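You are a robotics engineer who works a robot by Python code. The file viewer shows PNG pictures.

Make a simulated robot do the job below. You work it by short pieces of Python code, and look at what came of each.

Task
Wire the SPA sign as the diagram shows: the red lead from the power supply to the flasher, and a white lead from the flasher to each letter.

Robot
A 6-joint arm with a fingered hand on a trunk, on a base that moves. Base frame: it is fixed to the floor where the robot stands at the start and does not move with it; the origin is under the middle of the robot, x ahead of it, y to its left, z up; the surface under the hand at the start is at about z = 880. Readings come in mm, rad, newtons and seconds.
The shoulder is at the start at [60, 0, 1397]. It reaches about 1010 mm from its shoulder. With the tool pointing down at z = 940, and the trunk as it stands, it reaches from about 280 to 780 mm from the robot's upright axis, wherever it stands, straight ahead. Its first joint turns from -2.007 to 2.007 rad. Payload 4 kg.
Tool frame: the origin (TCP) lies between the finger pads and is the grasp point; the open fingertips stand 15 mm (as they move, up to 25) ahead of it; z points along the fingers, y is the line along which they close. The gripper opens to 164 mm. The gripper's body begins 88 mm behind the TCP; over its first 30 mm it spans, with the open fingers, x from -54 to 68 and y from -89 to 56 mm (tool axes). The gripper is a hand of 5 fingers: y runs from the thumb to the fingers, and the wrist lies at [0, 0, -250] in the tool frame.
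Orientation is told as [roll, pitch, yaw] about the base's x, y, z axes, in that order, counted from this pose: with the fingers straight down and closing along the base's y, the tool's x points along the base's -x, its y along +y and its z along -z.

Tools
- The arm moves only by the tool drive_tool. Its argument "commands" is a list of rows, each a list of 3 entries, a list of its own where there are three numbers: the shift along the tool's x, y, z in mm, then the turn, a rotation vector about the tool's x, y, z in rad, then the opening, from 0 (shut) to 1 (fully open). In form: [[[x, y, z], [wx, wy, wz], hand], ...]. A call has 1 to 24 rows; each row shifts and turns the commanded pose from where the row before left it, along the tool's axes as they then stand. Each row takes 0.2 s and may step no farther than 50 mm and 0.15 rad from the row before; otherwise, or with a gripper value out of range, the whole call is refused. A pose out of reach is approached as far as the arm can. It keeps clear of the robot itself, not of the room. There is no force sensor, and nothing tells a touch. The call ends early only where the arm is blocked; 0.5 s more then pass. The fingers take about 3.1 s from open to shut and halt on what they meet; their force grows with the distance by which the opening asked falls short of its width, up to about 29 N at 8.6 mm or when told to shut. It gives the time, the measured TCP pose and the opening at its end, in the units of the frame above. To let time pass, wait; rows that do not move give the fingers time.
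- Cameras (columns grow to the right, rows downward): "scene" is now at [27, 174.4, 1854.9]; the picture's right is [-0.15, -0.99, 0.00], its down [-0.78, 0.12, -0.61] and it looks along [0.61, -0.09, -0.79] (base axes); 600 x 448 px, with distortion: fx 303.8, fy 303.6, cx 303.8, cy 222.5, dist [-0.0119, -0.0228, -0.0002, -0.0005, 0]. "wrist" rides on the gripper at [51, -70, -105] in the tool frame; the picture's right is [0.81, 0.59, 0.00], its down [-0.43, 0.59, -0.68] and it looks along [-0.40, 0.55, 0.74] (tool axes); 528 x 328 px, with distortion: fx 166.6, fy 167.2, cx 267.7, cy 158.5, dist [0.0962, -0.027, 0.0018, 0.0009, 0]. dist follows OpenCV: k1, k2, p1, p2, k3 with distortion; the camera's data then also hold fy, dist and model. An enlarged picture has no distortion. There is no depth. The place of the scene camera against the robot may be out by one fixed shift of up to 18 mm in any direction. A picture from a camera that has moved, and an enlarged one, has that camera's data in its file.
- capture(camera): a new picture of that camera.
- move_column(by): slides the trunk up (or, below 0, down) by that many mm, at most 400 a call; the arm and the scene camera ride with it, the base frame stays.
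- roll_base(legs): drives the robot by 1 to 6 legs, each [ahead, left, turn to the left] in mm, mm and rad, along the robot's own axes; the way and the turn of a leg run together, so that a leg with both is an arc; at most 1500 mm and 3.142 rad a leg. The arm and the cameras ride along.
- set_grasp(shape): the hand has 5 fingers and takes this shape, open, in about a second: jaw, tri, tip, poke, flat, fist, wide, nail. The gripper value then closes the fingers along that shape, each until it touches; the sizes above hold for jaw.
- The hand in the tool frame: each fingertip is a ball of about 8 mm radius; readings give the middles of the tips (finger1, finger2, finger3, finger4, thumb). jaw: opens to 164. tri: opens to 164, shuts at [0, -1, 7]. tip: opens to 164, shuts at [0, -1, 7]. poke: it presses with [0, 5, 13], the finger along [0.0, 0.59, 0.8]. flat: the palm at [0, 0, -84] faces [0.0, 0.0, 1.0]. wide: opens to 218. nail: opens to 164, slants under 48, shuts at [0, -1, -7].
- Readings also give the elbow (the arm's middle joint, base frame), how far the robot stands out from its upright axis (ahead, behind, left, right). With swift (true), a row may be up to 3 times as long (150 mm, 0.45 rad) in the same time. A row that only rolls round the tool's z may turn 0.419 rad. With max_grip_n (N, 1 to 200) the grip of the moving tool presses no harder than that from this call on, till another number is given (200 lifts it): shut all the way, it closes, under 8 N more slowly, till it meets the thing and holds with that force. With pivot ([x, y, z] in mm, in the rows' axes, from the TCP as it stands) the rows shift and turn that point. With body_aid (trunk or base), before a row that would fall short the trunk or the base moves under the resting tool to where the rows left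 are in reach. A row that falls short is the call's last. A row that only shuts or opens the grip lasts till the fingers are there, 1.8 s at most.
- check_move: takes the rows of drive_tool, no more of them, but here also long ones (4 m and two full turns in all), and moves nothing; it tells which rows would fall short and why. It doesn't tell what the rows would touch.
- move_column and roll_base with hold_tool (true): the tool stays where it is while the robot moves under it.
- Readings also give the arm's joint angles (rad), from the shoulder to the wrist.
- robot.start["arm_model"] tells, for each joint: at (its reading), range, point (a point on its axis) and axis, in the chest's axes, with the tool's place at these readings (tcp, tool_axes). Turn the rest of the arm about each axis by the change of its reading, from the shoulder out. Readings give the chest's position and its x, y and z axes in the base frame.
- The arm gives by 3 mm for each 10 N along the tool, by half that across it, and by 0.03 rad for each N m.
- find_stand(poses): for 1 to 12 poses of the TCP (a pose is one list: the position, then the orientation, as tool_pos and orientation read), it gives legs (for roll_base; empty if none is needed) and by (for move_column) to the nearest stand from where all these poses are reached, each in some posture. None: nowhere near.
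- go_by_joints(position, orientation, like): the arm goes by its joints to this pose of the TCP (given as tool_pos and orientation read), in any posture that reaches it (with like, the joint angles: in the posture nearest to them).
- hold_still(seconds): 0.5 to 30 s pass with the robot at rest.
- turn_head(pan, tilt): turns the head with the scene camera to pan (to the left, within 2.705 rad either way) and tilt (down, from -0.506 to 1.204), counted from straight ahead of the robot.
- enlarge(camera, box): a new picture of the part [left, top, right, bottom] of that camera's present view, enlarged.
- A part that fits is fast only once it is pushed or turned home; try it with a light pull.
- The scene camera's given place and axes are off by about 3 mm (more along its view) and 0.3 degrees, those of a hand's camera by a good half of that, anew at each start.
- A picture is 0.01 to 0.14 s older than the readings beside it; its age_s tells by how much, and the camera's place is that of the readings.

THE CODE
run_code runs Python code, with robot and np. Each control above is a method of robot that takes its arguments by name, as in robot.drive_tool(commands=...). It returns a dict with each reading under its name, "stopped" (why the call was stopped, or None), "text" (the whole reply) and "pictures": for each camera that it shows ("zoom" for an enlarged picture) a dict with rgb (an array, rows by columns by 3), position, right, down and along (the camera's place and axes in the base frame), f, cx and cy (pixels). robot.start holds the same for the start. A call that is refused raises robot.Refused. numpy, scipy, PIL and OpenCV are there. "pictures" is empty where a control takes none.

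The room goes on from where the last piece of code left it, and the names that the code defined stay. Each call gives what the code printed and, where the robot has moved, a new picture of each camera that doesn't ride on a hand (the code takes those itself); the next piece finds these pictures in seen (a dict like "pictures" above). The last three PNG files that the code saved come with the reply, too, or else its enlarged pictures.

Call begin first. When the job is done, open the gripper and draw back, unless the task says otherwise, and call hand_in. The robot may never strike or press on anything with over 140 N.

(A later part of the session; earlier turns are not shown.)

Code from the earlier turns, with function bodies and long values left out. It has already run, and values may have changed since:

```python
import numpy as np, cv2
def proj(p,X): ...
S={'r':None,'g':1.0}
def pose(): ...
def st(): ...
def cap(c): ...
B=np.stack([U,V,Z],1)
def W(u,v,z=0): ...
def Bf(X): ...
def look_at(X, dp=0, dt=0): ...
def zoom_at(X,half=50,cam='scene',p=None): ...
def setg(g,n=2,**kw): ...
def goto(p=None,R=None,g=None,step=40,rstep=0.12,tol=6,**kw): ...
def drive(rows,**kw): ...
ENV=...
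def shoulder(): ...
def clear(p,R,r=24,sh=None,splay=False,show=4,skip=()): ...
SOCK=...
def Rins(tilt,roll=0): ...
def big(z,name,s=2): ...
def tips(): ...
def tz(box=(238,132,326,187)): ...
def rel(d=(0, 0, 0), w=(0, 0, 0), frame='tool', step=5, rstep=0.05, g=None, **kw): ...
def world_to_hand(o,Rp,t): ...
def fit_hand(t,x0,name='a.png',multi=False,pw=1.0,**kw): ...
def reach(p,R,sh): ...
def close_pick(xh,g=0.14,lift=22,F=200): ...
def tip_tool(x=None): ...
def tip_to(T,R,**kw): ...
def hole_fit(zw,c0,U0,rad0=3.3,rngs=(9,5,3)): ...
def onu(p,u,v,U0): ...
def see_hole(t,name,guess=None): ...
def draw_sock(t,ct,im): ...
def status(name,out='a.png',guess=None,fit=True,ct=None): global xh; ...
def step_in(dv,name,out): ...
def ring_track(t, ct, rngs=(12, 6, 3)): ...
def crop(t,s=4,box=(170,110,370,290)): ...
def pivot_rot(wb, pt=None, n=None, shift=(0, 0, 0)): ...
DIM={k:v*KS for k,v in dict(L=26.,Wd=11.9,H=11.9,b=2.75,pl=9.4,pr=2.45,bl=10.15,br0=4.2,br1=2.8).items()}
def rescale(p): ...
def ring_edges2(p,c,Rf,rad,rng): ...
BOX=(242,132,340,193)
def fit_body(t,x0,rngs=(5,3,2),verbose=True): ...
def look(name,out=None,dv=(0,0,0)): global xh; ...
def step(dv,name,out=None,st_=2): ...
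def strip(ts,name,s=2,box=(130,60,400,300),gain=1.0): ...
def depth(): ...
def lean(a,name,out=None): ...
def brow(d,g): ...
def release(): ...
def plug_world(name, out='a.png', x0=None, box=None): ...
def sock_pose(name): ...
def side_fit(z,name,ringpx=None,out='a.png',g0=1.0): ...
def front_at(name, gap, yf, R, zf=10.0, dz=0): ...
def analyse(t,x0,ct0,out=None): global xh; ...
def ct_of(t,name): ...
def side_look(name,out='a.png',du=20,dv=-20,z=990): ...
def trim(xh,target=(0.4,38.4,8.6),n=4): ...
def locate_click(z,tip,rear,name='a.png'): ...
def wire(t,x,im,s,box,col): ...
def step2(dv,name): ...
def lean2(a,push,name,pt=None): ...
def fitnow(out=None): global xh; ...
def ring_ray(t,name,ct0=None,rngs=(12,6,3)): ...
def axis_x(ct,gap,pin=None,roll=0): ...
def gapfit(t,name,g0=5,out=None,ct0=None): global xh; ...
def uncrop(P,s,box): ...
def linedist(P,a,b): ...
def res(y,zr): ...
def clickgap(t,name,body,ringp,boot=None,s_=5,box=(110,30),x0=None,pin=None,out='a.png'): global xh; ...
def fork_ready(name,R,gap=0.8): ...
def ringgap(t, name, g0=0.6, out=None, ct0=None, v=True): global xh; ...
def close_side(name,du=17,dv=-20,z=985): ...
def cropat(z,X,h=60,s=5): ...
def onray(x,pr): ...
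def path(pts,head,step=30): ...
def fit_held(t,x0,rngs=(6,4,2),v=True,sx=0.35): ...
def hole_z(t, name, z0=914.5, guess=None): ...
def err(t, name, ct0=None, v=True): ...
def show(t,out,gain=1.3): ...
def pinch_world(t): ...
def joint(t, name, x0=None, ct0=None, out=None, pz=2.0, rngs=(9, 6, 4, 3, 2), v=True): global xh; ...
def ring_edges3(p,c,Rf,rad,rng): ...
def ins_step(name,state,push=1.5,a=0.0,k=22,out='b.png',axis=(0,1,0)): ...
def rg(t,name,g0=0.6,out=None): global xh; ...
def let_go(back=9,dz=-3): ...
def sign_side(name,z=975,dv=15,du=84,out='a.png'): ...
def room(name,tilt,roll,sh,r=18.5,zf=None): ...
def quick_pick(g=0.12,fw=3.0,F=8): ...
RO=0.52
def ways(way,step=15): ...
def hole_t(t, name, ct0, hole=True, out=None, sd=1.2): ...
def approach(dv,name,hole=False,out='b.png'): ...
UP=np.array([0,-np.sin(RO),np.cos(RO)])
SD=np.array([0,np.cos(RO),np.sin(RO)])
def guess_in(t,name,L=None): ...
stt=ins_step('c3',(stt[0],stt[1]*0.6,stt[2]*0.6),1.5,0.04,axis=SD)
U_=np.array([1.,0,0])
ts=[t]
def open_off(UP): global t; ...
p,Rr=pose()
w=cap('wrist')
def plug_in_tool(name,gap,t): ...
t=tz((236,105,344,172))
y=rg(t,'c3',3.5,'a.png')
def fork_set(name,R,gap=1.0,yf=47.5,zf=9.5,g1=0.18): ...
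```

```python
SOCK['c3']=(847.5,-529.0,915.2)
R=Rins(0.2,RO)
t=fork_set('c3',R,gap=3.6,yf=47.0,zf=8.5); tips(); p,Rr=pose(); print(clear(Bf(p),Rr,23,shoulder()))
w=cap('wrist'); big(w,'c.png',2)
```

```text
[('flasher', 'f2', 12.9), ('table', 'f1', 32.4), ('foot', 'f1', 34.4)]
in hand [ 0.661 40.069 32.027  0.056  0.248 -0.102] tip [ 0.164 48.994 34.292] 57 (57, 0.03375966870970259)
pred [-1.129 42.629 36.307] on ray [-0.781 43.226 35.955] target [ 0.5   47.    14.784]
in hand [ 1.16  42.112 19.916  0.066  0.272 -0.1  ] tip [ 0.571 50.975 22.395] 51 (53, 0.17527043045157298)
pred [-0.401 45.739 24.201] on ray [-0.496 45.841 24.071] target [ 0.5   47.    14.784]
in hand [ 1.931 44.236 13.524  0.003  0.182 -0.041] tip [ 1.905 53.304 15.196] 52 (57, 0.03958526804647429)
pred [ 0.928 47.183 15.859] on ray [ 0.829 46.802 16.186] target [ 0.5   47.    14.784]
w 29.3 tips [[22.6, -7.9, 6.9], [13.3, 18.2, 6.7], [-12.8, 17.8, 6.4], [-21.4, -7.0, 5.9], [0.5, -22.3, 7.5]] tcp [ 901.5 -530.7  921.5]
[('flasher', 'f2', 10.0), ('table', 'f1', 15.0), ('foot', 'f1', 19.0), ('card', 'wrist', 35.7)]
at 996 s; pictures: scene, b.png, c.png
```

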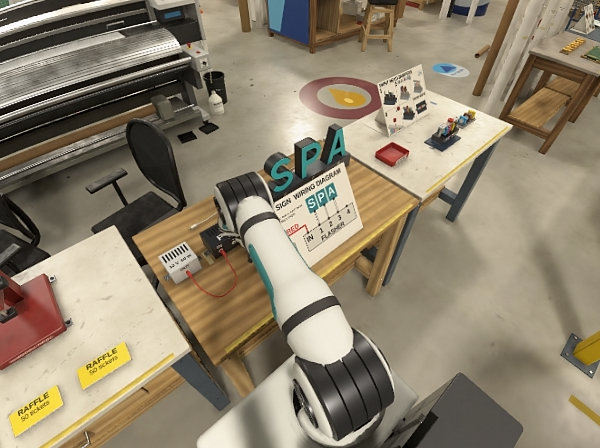

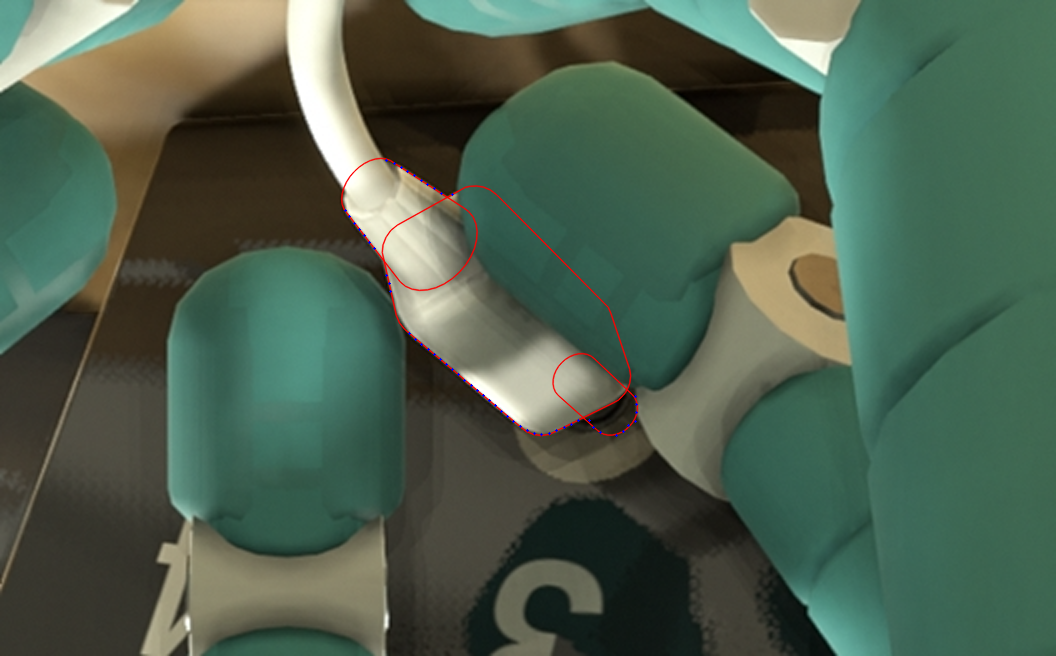

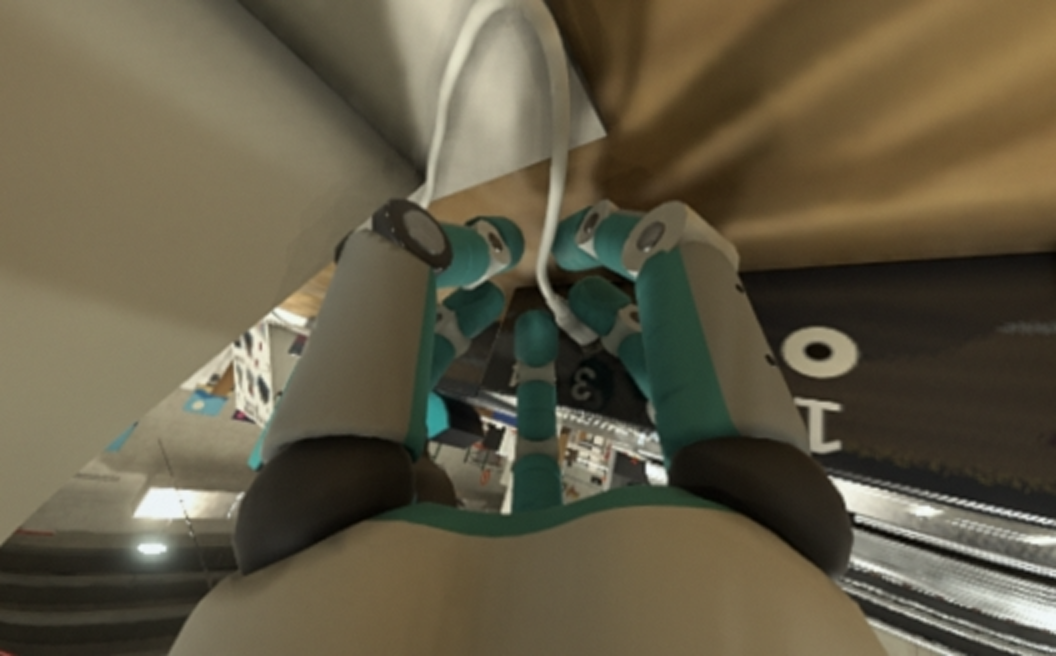

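```python
drive([brow(-U_*1.5-UP*0.8,0.14),brow(-U_*2,0.085),brow([0,0,0],0.085)],max_grip_n=3); tips()
t=tz(BOX); ts=[t]; y=rg(t,'c3',3.5)
for i in range(5):
    rel(-U_*2.2+UP*0.3,frame='bench',step=3); t=tz(BOX); ts.append(t); y=rg(t,'c3',max(y[3],1),'b.png')
strip(ts,'a.png',s=2,box=(110,40,370,290),gain=1.5)
```

```text
w 24.2 tips [[15.5, -5.1, 4.6], [10.7, 13.1, 5.2], [-10.5, 14.0, 5.2], [-17.5, -5.5, 5.1], [0.1, -17.4, 4.5]] tcp [ 897.9 -530.5  921.4]
gap 4.46 ct [ 0.9 47.1 13.8] ang [-0.002  0.003 -0.475] 24 18 tilt 0.175 tcp [ 896.3 -530.9  919.7] f2f3 [[10.7, 13.1, 5.2], [-10.5, 14.0, 5.2]]
gap 4.53 ct [ 0.4 45.5 13.9] ang [ 0.    -0.001 -0.453] 24 20 tilt 0.173 tcp [ 894.9 -530.4  920.5] f2f3 [[9.4, 10.8, 5.0], [-10.4, 11.3, 5.0]]
gap 4.21 ct [ 0.6 44.3 14.2] ang [-0.018  0.021 -0.459] 24 19 tilt 0.172 tcp [ 894.3 -530.6  919.8] f2f3 [[10.4, 9.4, 4.6], [-10.3, 9.6, 5.0]]
gap 4.38 ct [ 0.7 43.3 13.9] ang [-0.02   0.024 -0.481] 24 19 tilt 0.172 tcp [ 892.6 -531.6  918.8] f2f3 [[9.9, 9.2, 5.1], [-11.4, 8.8, 4.2]]
gap 4.13 ct [ 0.5 42.1 13.9] ang [-0.02   0.022 -0.451] 24 19 tilt 0.17 tcp [ 891.8 -530.8  919.8] f2f3 [[10.5, 8.0, 4.7], [-11.1, 8.0, 3.8]]
gap 3.64 ct [ 0.7 40.5 13.9] ang [-0.033  0.036 -0.456] 23 19 tilt 0.17 tcp [ 889.9 -530.8  920.6] f2f3 [[9.8, 7.2, 4.0], [-11.1, 8.0, 3.8]]
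at 1000 s; pictures: scene, b.png, a.png
```

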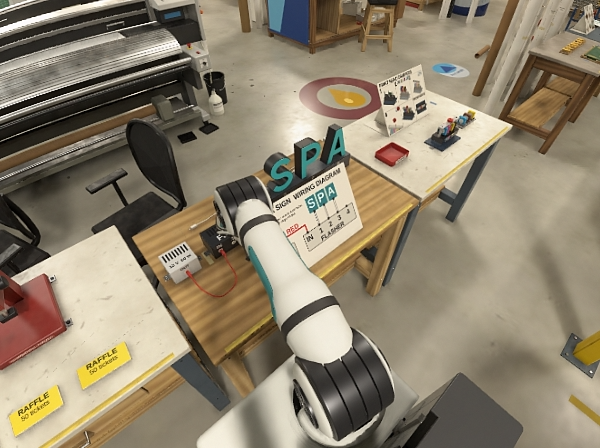

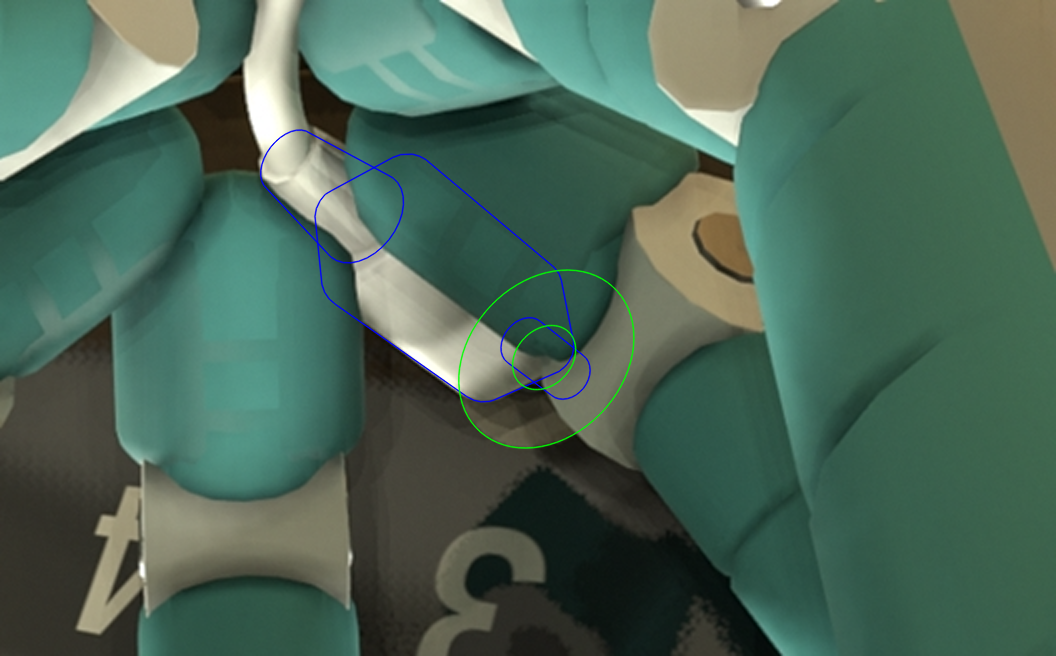

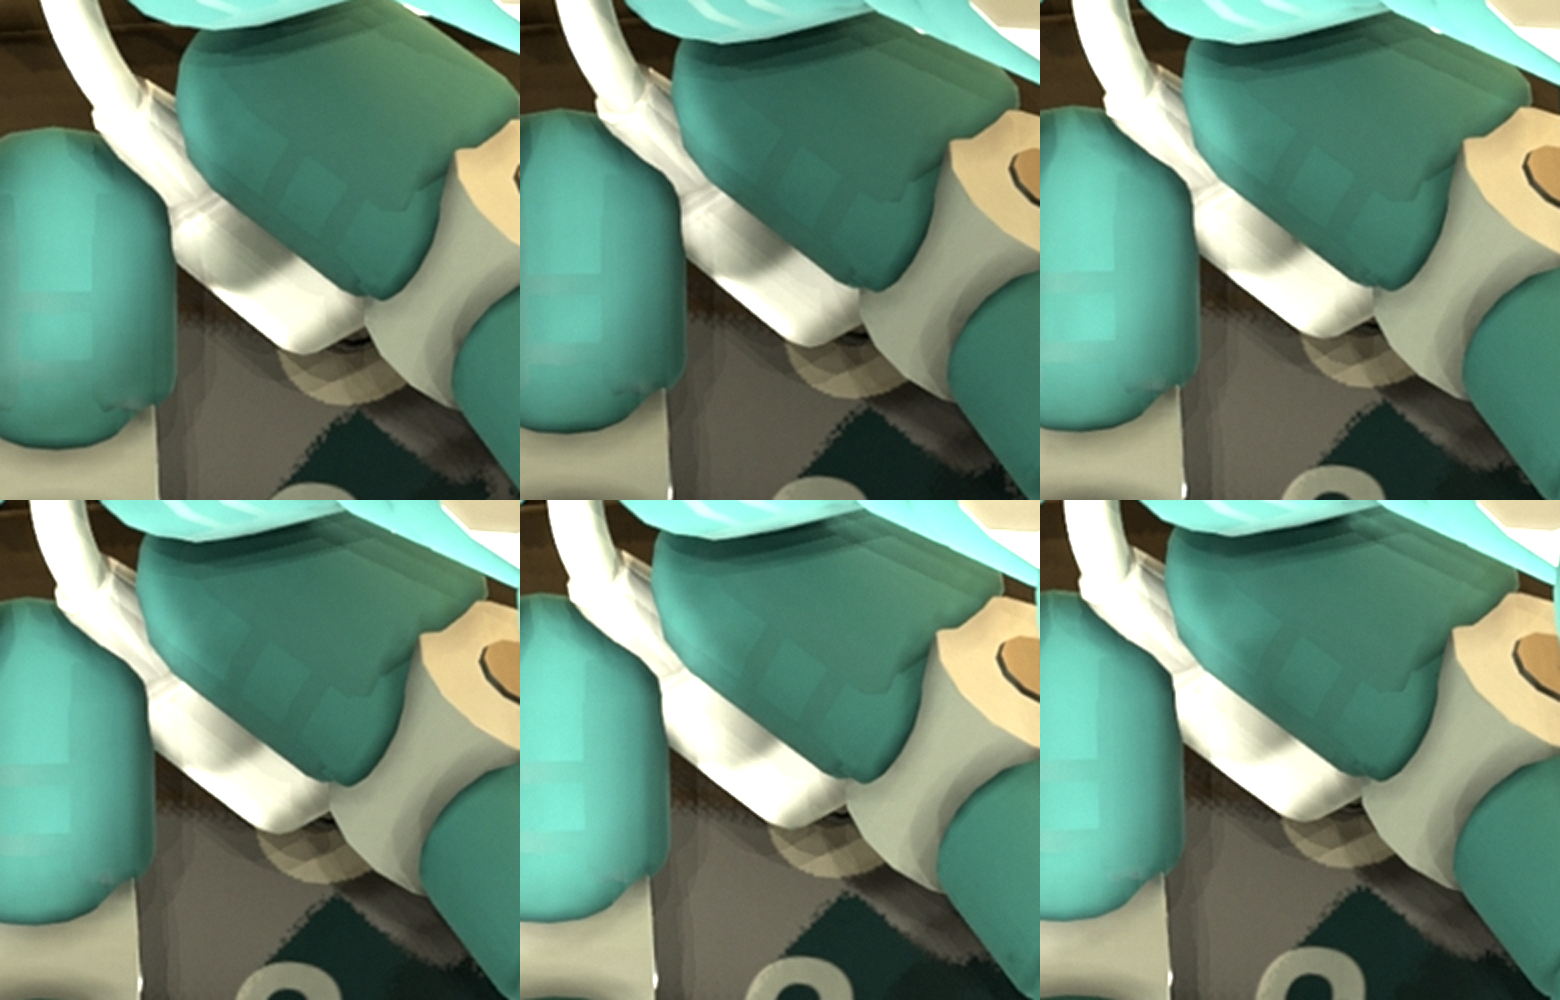

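```python
ts=[t]
for d in [-U_*1+UP*2,-U_*1-SD*2+UP*0.5,SD*4,-SD*2+UP*0.5,-U_*1+UP*1.5]:
    rel(d,frame='bench',step=2); t=tz(BOX); ts.append(t); y=rg(t,'c3',max(y[3],1),'b.png')
tips(); strip(ts,'a.png',s=2,box=(110,40,370,290),gain=1.5)
```

```text
gap 6.11 ct [ 0.6 38.3 15.6] ang [-0.065  0.071 -0.505] 20 19 tilt 0.17 tcp [ 887.6 -531.5  922.3] f2f3 [[9.8, 7.2, 4.0], [-11.2, 7.4, 4.2]]
gap 5.67 ct [-1.1 37.5 15.3] ang [-0.022  0.03  -0.519] 16 19 tilt 0.172 tcp [ 887.3 -533.3  921.9] f2f3 [[9.8, 7.2, 4.0], [-11.2, 7.4, 4.2]]
gap 5.12 ct [ 1.8 37.3 16. ] ang [-0.034  0.028 -0.423] 15 18 tilt 0.171 tcp [ 887.1 -530.4  923.2] f2f3 [[9.8, 7.2, 4.0], [-10.4, 8.7, 4.0]]
gap 6.02 ct [ 1.5 36.7 15.2] ang [-0.085  0.085 -0.516] 18 18 tilt 0.17 tcp [ 885.4 -531.2  923.1] f2f3 [[9.8, 7.2, 4.0], [-10.4, 8.7, 4.0]]
gap 5.42 ct [ 0.  37.2 17.3] ang [-0.078  0.082 -0.524] 18 17 tilt 0.169 tcp [ 887.3 -532.6  923. ] f2f3 [[9.8, 7.2, 4.0], [-10.4, 8.7, 4.0]]
w 20.0 tips [[13.9, -4.2, 5.8], [9.8, 7.2, 4.0], [-10.4, 8.7, 4.0], [-13.0, -6.6, 4.0], [-0.3, -15.7, 6.0]] tcp [ 888.1 -533.5  924.5]
at 1004 s; pictures: scene, b.png, a.png
```

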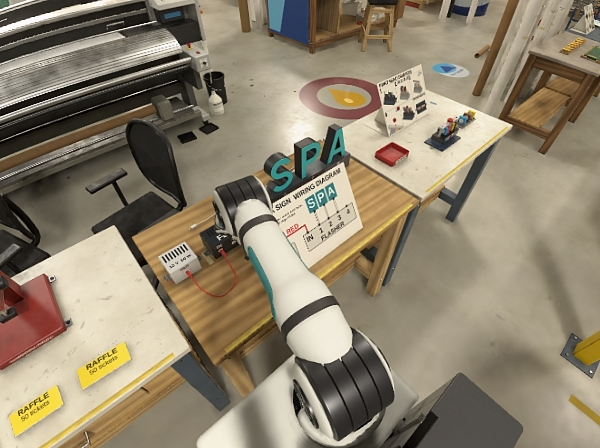

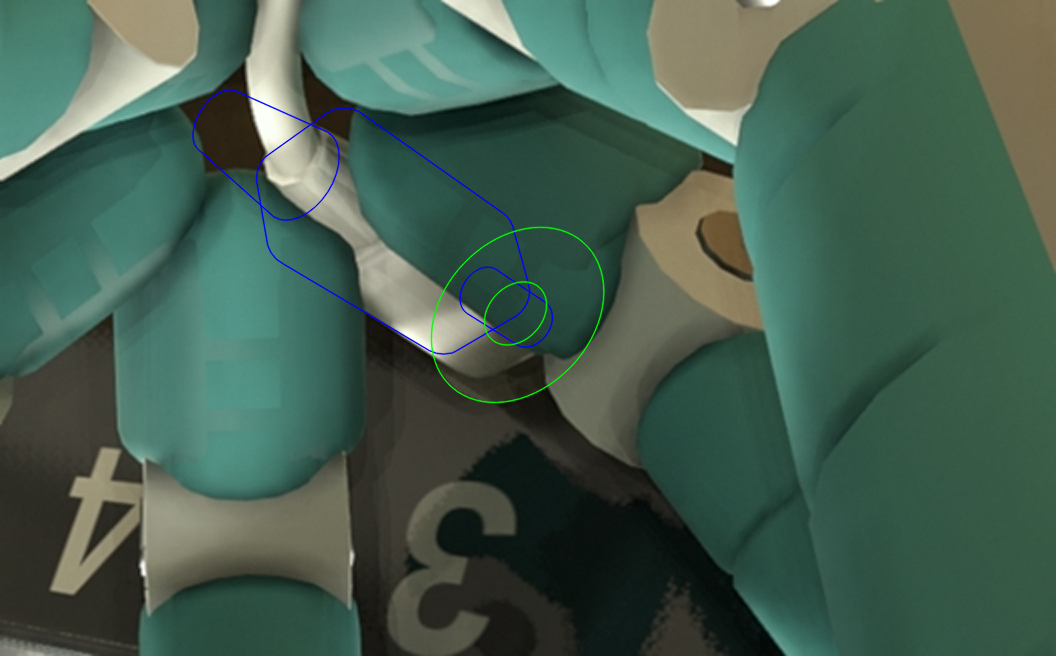

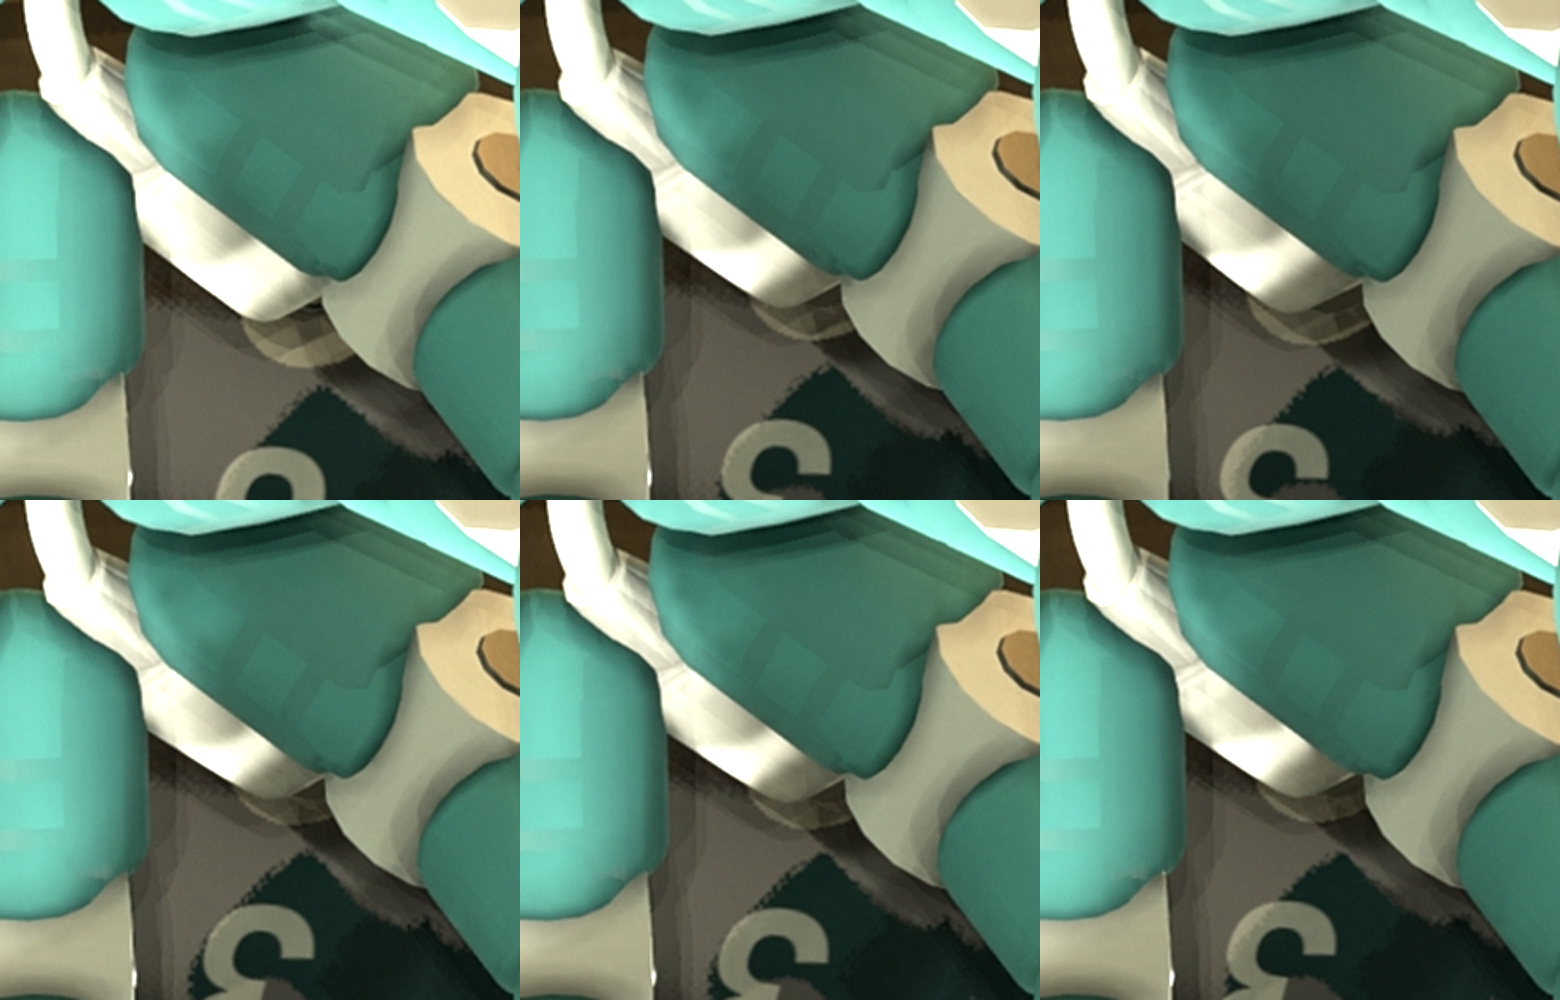

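```python
for tt in ts[1:]: y=rg(tt,'c3',0.0,'b.png')
def let_go(UP,back=7,dn=2):
    rel(U_*back-UP*dn,frame='bench',step=3); tips()
    drive([brow(U_*2,0.13),brow(U_*3+UP,0.19),brow(U_*3+UP*4,0.24),brow(U_*3+UP*6,0.24),brow(U_*2+UP*8,0.24),brow(UP*6,0.24)]); tips()
let_go(UP)
t=tz((236,105,344,172)); y=rg(t,'c3',0.3,'a.png'); w=cap('wrist'); big(w,'c.png',2)
```

```text
gap 0.87 ct [ 0.6 38.3 15.6] ang [-0.066  0.064 -0.443] 23 18 tilt 0.17 tcp [ 887.6 -531.5  922.3] f2f3 [[9.8, 7.2, 4.0], [-10.4, 8.7, 4.0]]
gap -0.05 ct [-1.  37.4 15.2] ang [-0.021  0.021 -0.412] 22 19 tilt 0.172 tcp [ 887.3 -533.3  921.9] f2f3 [[9.8, 7.2, 4.0], [-10.4, 8.7, 4.0]]
gap -0.29 ct [ 1.5 37.6 16.4] ang [-0.099  0.086 -0.462] 25 16 tilt 0.171 tcp [ 887.1 -530.4  923.2] f2f3 [[9.8, 7.2, 4.0], [-10.4, 8.7, 4.0]]
gap -0.43 ct [ 1.2 36.9 15.5] ang [-0.081  0.073 -0.434] 23 18 tilt 0.17 tcp [ 885.4 -531.2  923.1] f2f3 [[9.8, 7.2, 4.0], [-10.4, 8.7, 4.0]]
gap -0.96 ct [-0.1 37.4 17.5] ang [-0.079  0.071 -0.425] 22 17 tilt 0.169 tcp [ 887.3 -532.6  923. ] f2f3 [[9.8, 7.2, 4.0], [-10.4, 8.7, 4.0]]
w 19.9 tips [[14.3, -3.7, 5.7], [9.6, 10.4, 5.0], [-10.0, 9.0, 5.4], [-13.1, -4.5, 3.9], [0.1, -14.9, 4.9]] tcp [ 891.  -532.3  922.7]
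w 39.2 tips [[26.0, -9.9, 7.2], [16.1, 22.3, 6.9], [-16.4, 22.6, 7.1], [-25.6, -8.0, 6.2], [0.6, -27.3, 7.2]] tcp [ 904.7 -545.9  945.3]
gap 0.02 ct [ 0.6 46.8 43.1] ang [-0.037  0.004 -0.429] 44 12 tilt 0.175 tcp [ 903.3 -545.4  944.3] f2f3 [[16.1, 22.3, 6.9], [-16.4, 22.6, 7.1]]
at 1006 s; pictures: scene, b.png, a.png, c.png
```

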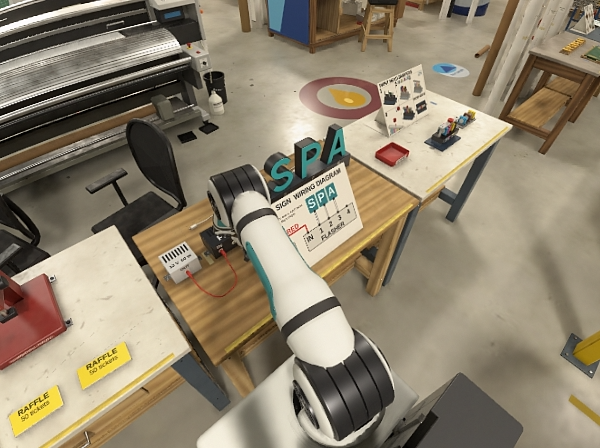

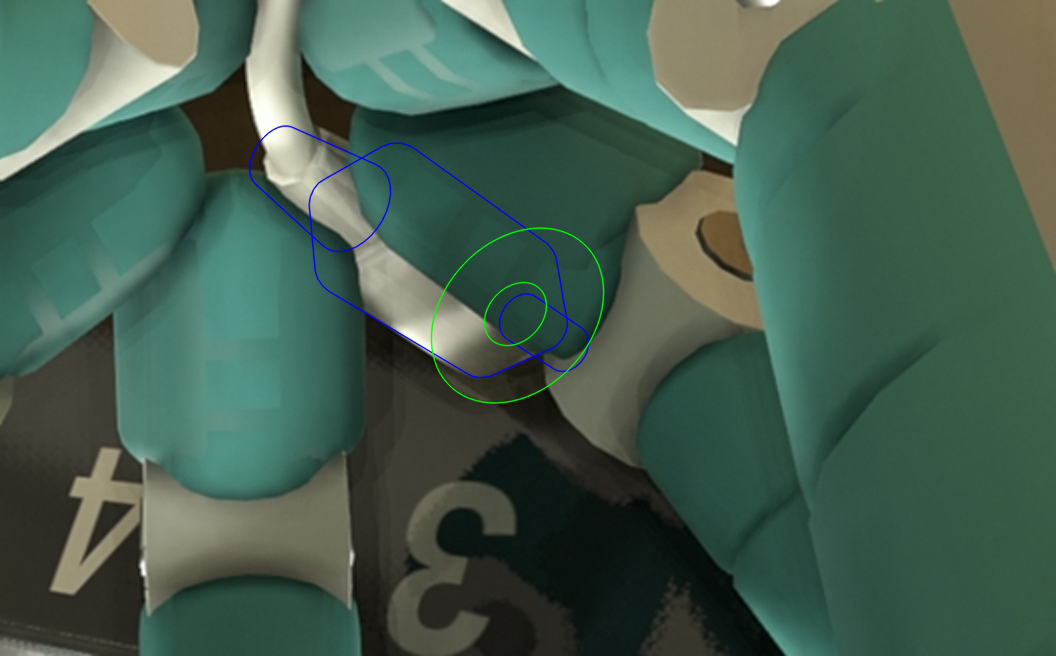

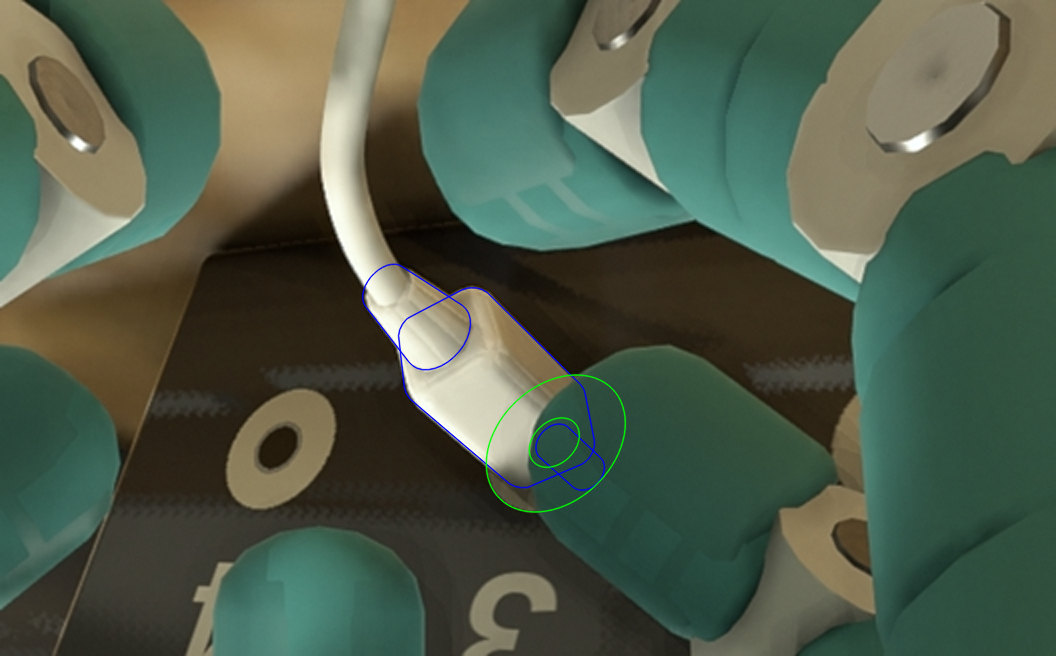

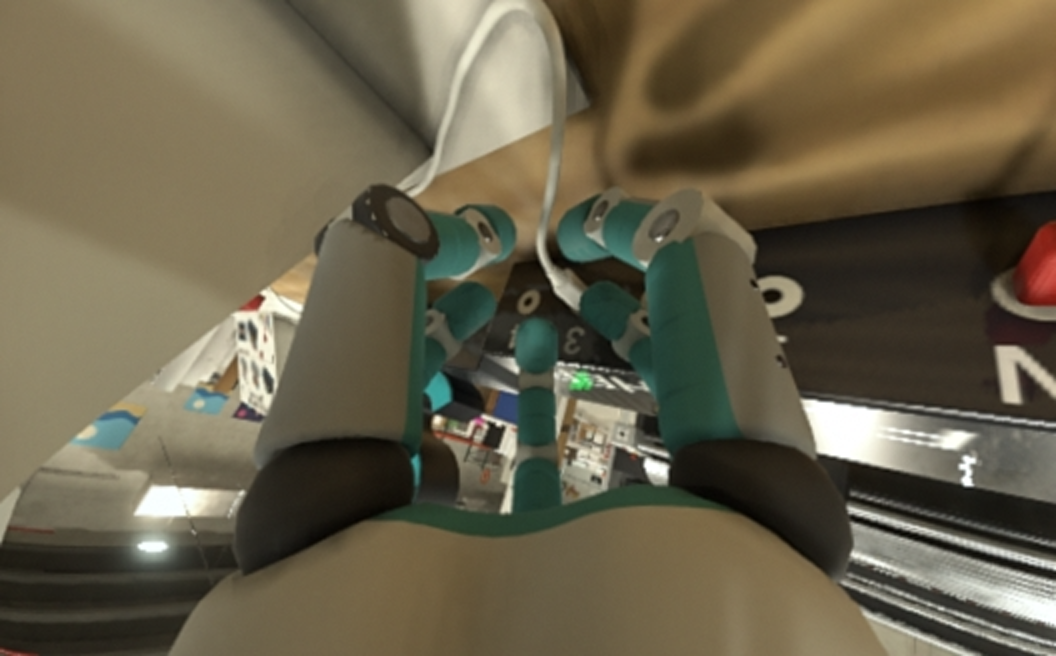

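```python
import inspect
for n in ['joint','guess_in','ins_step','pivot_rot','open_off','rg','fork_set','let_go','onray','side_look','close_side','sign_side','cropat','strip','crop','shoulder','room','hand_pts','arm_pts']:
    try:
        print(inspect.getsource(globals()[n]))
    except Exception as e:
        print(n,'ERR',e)
print(SOCK); print(DIM); print(ENV); print({k:v for k,v in S.items() if k!='r'}); st()
```

```text
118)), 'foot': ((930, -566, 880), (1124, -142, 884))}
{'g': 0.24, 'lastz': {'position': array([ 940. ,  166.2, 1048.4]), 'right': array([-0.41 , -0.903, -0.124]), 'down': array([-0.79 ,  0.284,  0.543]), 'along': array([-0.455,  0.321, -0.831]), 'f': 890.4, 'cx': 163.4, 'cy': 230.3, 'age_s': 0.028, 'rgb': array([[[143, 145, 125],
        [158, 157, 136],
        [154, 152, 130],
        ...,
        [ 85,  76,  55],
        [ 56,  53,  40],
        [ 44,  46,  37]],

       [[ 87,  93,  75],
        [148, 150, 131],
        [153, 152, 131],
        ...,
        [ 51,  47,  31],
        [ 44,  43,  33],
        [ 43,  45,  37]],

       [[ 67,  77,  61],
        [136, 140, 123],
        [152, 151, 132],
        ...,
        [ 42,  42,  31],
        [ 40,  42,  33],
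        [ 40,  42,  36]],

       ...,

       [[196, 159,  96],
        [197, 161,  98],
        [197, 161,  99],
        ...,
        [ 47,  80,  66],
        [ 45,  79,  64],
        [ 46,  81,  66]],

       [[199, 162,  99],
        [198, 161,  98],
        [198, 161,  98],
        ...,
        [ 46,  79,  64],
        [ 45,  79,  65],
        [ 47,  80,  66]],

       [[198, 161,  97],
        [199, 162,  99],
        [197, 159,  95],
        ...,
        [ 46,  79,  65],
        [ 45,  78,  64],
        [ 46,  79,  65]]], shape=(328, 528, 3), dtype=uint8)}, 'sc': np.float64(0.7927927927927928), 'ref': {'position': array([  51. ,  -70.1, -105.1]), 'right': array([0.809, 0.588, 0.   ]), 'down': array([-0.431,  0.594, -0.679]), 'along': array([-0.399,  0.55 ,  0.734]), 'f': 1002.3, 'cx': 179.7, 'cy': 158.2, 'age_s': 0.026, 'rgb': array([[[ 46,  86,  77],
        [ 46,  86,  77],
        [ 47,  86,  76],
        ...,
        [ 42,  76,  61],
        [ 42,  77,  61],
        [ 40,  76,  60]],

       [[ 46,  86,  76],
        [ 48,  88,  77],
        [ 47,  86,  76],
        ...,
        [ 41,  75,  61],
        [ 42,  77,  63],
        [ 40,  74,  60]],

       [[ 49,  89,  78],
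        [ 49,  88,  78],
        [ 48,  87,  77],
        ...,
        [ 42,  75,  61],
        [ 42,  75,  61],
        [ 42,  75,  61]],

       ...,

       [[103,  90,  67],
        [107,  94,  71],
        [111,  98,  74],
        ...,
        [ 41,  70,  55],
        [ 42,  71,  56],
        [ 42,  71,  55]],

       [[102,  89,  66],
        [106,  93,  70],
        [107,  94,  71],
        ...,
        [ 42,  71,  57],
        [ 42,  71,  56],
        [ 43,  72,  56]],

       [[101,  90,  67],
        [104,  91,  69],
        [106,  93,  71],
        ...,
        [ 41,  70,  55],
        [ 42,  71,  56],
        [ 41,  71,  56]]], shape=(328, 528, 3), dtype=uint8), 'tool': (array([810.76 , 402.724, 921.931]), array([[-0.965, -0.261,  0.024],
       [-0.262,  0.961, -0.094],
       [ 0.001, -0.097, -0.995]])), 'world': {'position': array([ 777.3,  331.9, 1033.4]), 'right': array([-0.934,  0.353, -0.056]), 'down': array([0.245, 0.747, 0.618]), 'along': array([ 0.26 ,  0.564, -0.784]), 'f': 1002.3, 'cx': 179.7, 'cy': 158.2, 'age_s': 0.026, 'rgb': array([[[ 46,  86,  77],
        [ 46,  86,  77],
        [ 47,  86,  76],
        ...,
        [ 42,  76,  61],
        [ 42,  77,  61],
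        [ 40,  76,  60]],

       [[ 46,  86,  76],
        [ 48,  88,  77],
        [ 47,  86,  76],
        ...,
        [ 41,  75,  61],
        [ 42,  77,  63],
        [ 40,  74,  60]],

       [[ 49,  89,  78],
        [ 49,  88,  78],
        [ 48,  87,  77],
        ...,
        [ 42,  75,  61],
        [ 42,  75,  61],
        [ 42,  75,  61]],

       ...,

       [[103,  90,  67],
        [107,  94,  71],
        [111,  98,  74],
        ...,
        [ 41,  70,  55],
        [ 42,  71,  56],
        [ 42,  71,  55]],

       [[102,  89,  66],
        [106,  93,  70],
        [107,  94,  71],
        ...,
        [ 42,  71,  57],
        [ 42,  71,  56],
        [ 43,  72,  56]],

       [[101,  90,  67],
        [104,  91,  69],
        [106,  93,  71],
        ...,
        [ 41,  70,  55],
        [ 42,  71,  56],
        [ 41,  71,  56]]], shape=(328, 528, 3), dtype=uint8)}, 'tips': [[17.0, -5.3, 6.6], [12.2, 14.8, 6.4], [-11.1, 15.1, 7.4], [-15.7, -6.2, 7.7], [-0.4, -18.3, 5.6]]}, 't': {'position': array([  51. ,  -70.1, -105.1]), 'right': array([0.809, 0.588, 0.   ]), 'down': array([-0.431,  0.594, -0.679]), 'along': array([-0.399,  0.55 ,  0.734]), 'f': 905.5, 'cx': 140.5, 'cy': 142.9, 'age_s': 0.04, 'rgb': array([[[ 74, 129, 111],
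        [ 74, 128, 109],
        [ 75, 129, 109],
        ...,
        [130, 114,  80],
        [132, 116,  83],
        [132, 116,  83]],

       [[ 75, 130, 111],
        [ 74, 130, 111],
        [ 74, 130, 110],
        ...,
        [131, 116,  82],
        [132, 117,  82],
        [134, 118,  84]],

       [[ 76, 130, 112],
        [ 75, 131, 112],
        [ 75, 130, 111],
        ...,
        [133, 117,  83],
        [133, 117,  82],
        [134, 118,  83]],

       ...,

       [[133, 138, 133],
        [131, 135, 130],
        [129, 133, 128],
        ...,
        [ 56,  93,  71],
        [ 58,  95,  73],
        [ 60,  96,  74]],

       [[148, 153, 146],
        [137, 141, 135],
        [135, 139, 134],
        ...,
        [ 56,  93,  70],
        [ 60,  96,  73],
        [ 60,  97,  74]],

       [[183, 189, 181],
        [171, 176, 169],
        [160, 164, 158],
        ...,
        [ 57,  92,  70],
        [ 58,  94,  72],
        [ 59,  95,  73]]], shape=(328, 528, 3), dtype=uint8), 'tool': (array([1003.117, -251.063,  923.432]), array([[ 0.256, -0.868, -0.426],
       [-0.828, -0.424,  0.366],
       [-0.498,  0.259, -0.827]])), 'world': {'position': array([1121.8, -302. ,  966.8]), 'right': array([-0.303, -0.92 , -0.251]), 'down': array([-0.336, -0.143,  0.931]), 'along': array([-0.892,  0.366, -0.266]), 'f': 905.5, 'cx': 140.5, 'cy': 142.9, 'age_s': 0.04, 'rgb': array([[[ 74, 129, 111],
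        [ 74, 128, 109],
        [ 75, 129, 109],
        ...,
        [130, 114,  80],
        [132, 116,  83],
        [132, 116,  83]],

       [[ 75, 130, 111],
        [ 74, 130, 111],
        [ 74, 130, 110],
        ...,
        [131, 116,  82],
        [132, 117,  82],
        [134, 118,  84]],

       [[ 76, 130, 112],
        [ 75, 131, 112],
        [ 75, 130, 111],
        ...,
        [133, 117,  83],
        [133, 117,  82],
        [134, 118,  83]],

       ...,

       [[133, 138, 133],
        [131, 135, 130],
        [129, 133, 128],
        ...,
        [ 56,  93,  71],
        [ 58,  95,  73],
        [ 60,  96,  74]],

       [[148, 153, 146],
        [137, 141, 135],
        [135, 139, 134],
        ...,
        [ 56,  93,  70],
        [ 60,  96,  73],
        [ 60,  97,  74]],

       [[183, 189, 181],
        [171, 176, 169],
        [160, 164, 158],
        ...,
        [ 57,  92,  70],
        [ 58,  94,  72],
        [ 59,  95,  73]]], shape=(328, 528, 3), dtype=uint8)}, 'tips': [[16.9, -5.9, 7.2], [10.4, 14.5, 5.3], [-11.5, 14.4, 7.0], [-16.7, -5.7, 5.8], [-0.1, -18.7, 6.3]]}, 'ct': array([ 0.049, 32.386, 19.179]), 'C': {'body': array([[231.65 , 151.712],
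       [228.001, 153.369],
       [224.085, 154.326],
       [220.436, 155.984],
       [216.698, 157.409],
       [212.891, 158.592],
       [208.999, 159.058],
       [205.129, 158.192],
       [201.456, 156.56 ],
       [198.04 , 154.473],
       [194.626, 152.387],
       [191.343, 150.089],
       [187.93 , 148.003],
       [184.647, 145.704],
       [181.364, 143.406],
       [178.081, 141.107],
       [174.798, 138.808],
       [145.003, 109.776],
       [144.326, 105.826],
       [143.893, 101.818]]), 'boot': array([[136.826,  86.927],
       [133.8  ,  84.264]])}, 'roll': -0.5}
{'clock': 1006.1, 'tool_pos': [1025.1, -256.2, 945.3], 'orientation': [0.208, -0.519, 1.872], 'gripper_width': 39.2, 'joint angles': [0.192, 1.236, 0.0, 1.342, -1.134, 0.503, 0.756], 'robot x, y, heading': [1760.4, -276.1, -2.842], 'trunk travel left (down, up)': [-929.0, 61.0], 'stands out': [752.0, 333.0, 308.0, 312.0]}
at 1006 s; pictures: none, as the robot has not moved
```

```python
RO=0.52
ways([(912,-527,960,0.15,RO),(895,-535,1020,0.1,RO),(885,-540,1090,0.05,RO),(880,-545,1150,0,0.3),(880,-545,1170,0,0)])
st()
w=cap('wrist'); big(w,'a.png')
look_at(W(860,-400,900))
p=cap('scene'); big(p,'b.png')
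```

```text
{'clock': 1010.8, 'tool_pos': [998.3, -261.7, 1170.7], 'orientation': [0.001, 0.006, 1.863], 'gripper_width': 39.2, 'joint angles': [0.346, 1.004, 0.0, 1.002, 0.005, 1.134, -0.339], 'robot x, y, heading': [1760.4, -276.1, -2.842], 'trunk travel left (down, up)': [-929.0, 61.0], 'stands out': [786.0, 333.0, 308.0, 312.0]}
at 1013 s; pictures: scene, a.png, b.png
```

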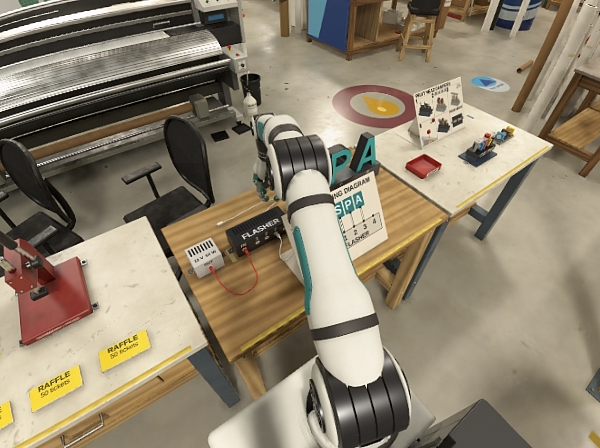

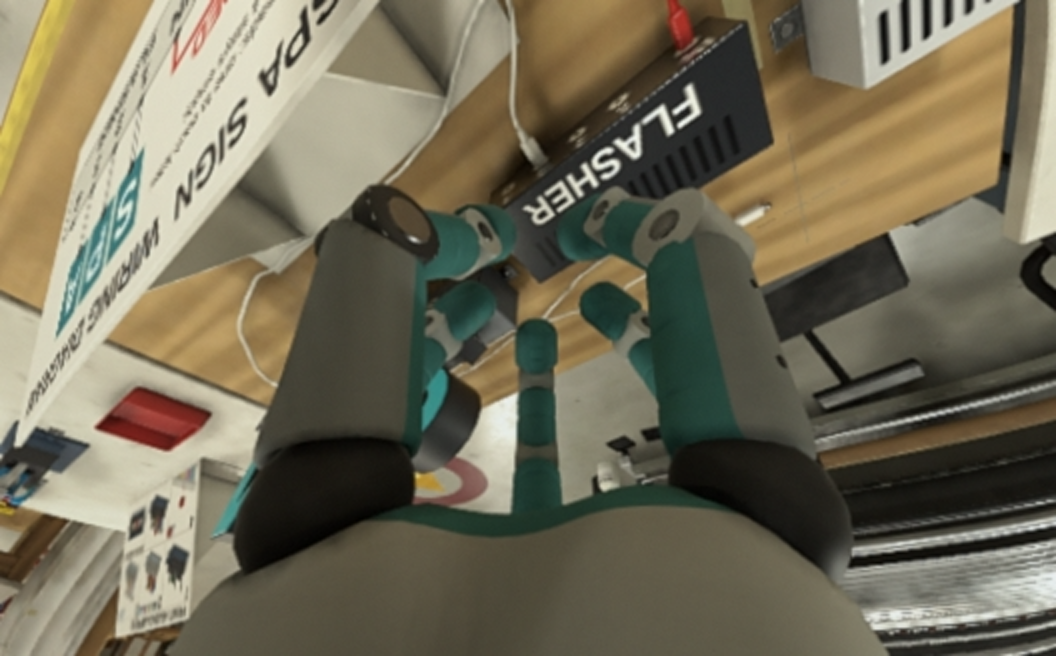

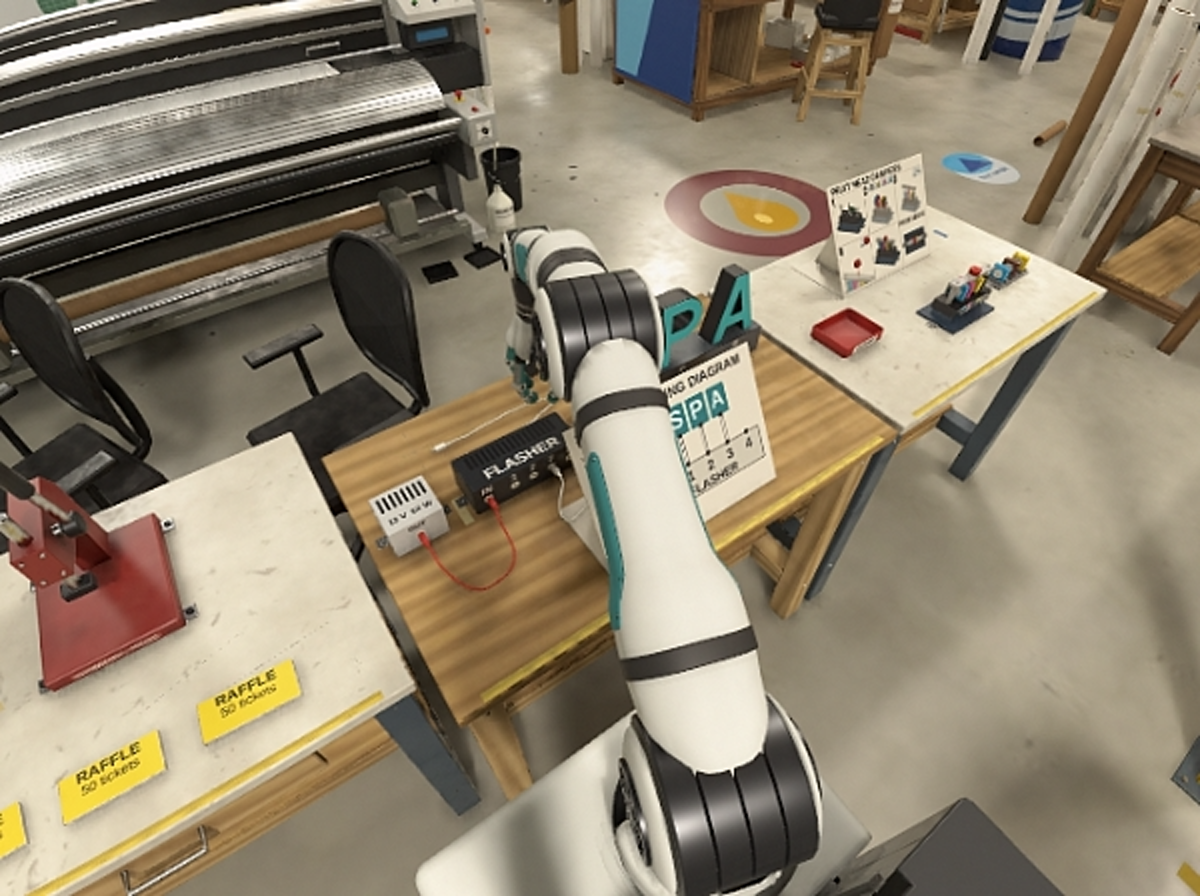

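```python
z1=zoom_at(W(860,-570,915),30,'scene'); big(z1,'a.png')
z2=zoom_at(W(860,-560,915),50,'wrist'); big(z2,'b.png')
for n in ['c1','c2','c3','c4','IN']: print(n,proj(z1,W(*SOCK[n]))*2, proj(z2,W(*SOCK[n]))*2)
```

```text
c1 [[387.245 506.573]] [[826.8   176.848]]
c2 [[580.136 407.803]] [[605.804 344.609]]
c3 [[747.703 318.189]] [[428.056 483.783]]
c4 [[950.015 218.407]] [[228.89  630.728]]
IN [[120.337 643.796]] [[1165.903  -81.955]]
at 1013 s; pictures: a.png, b.png
```

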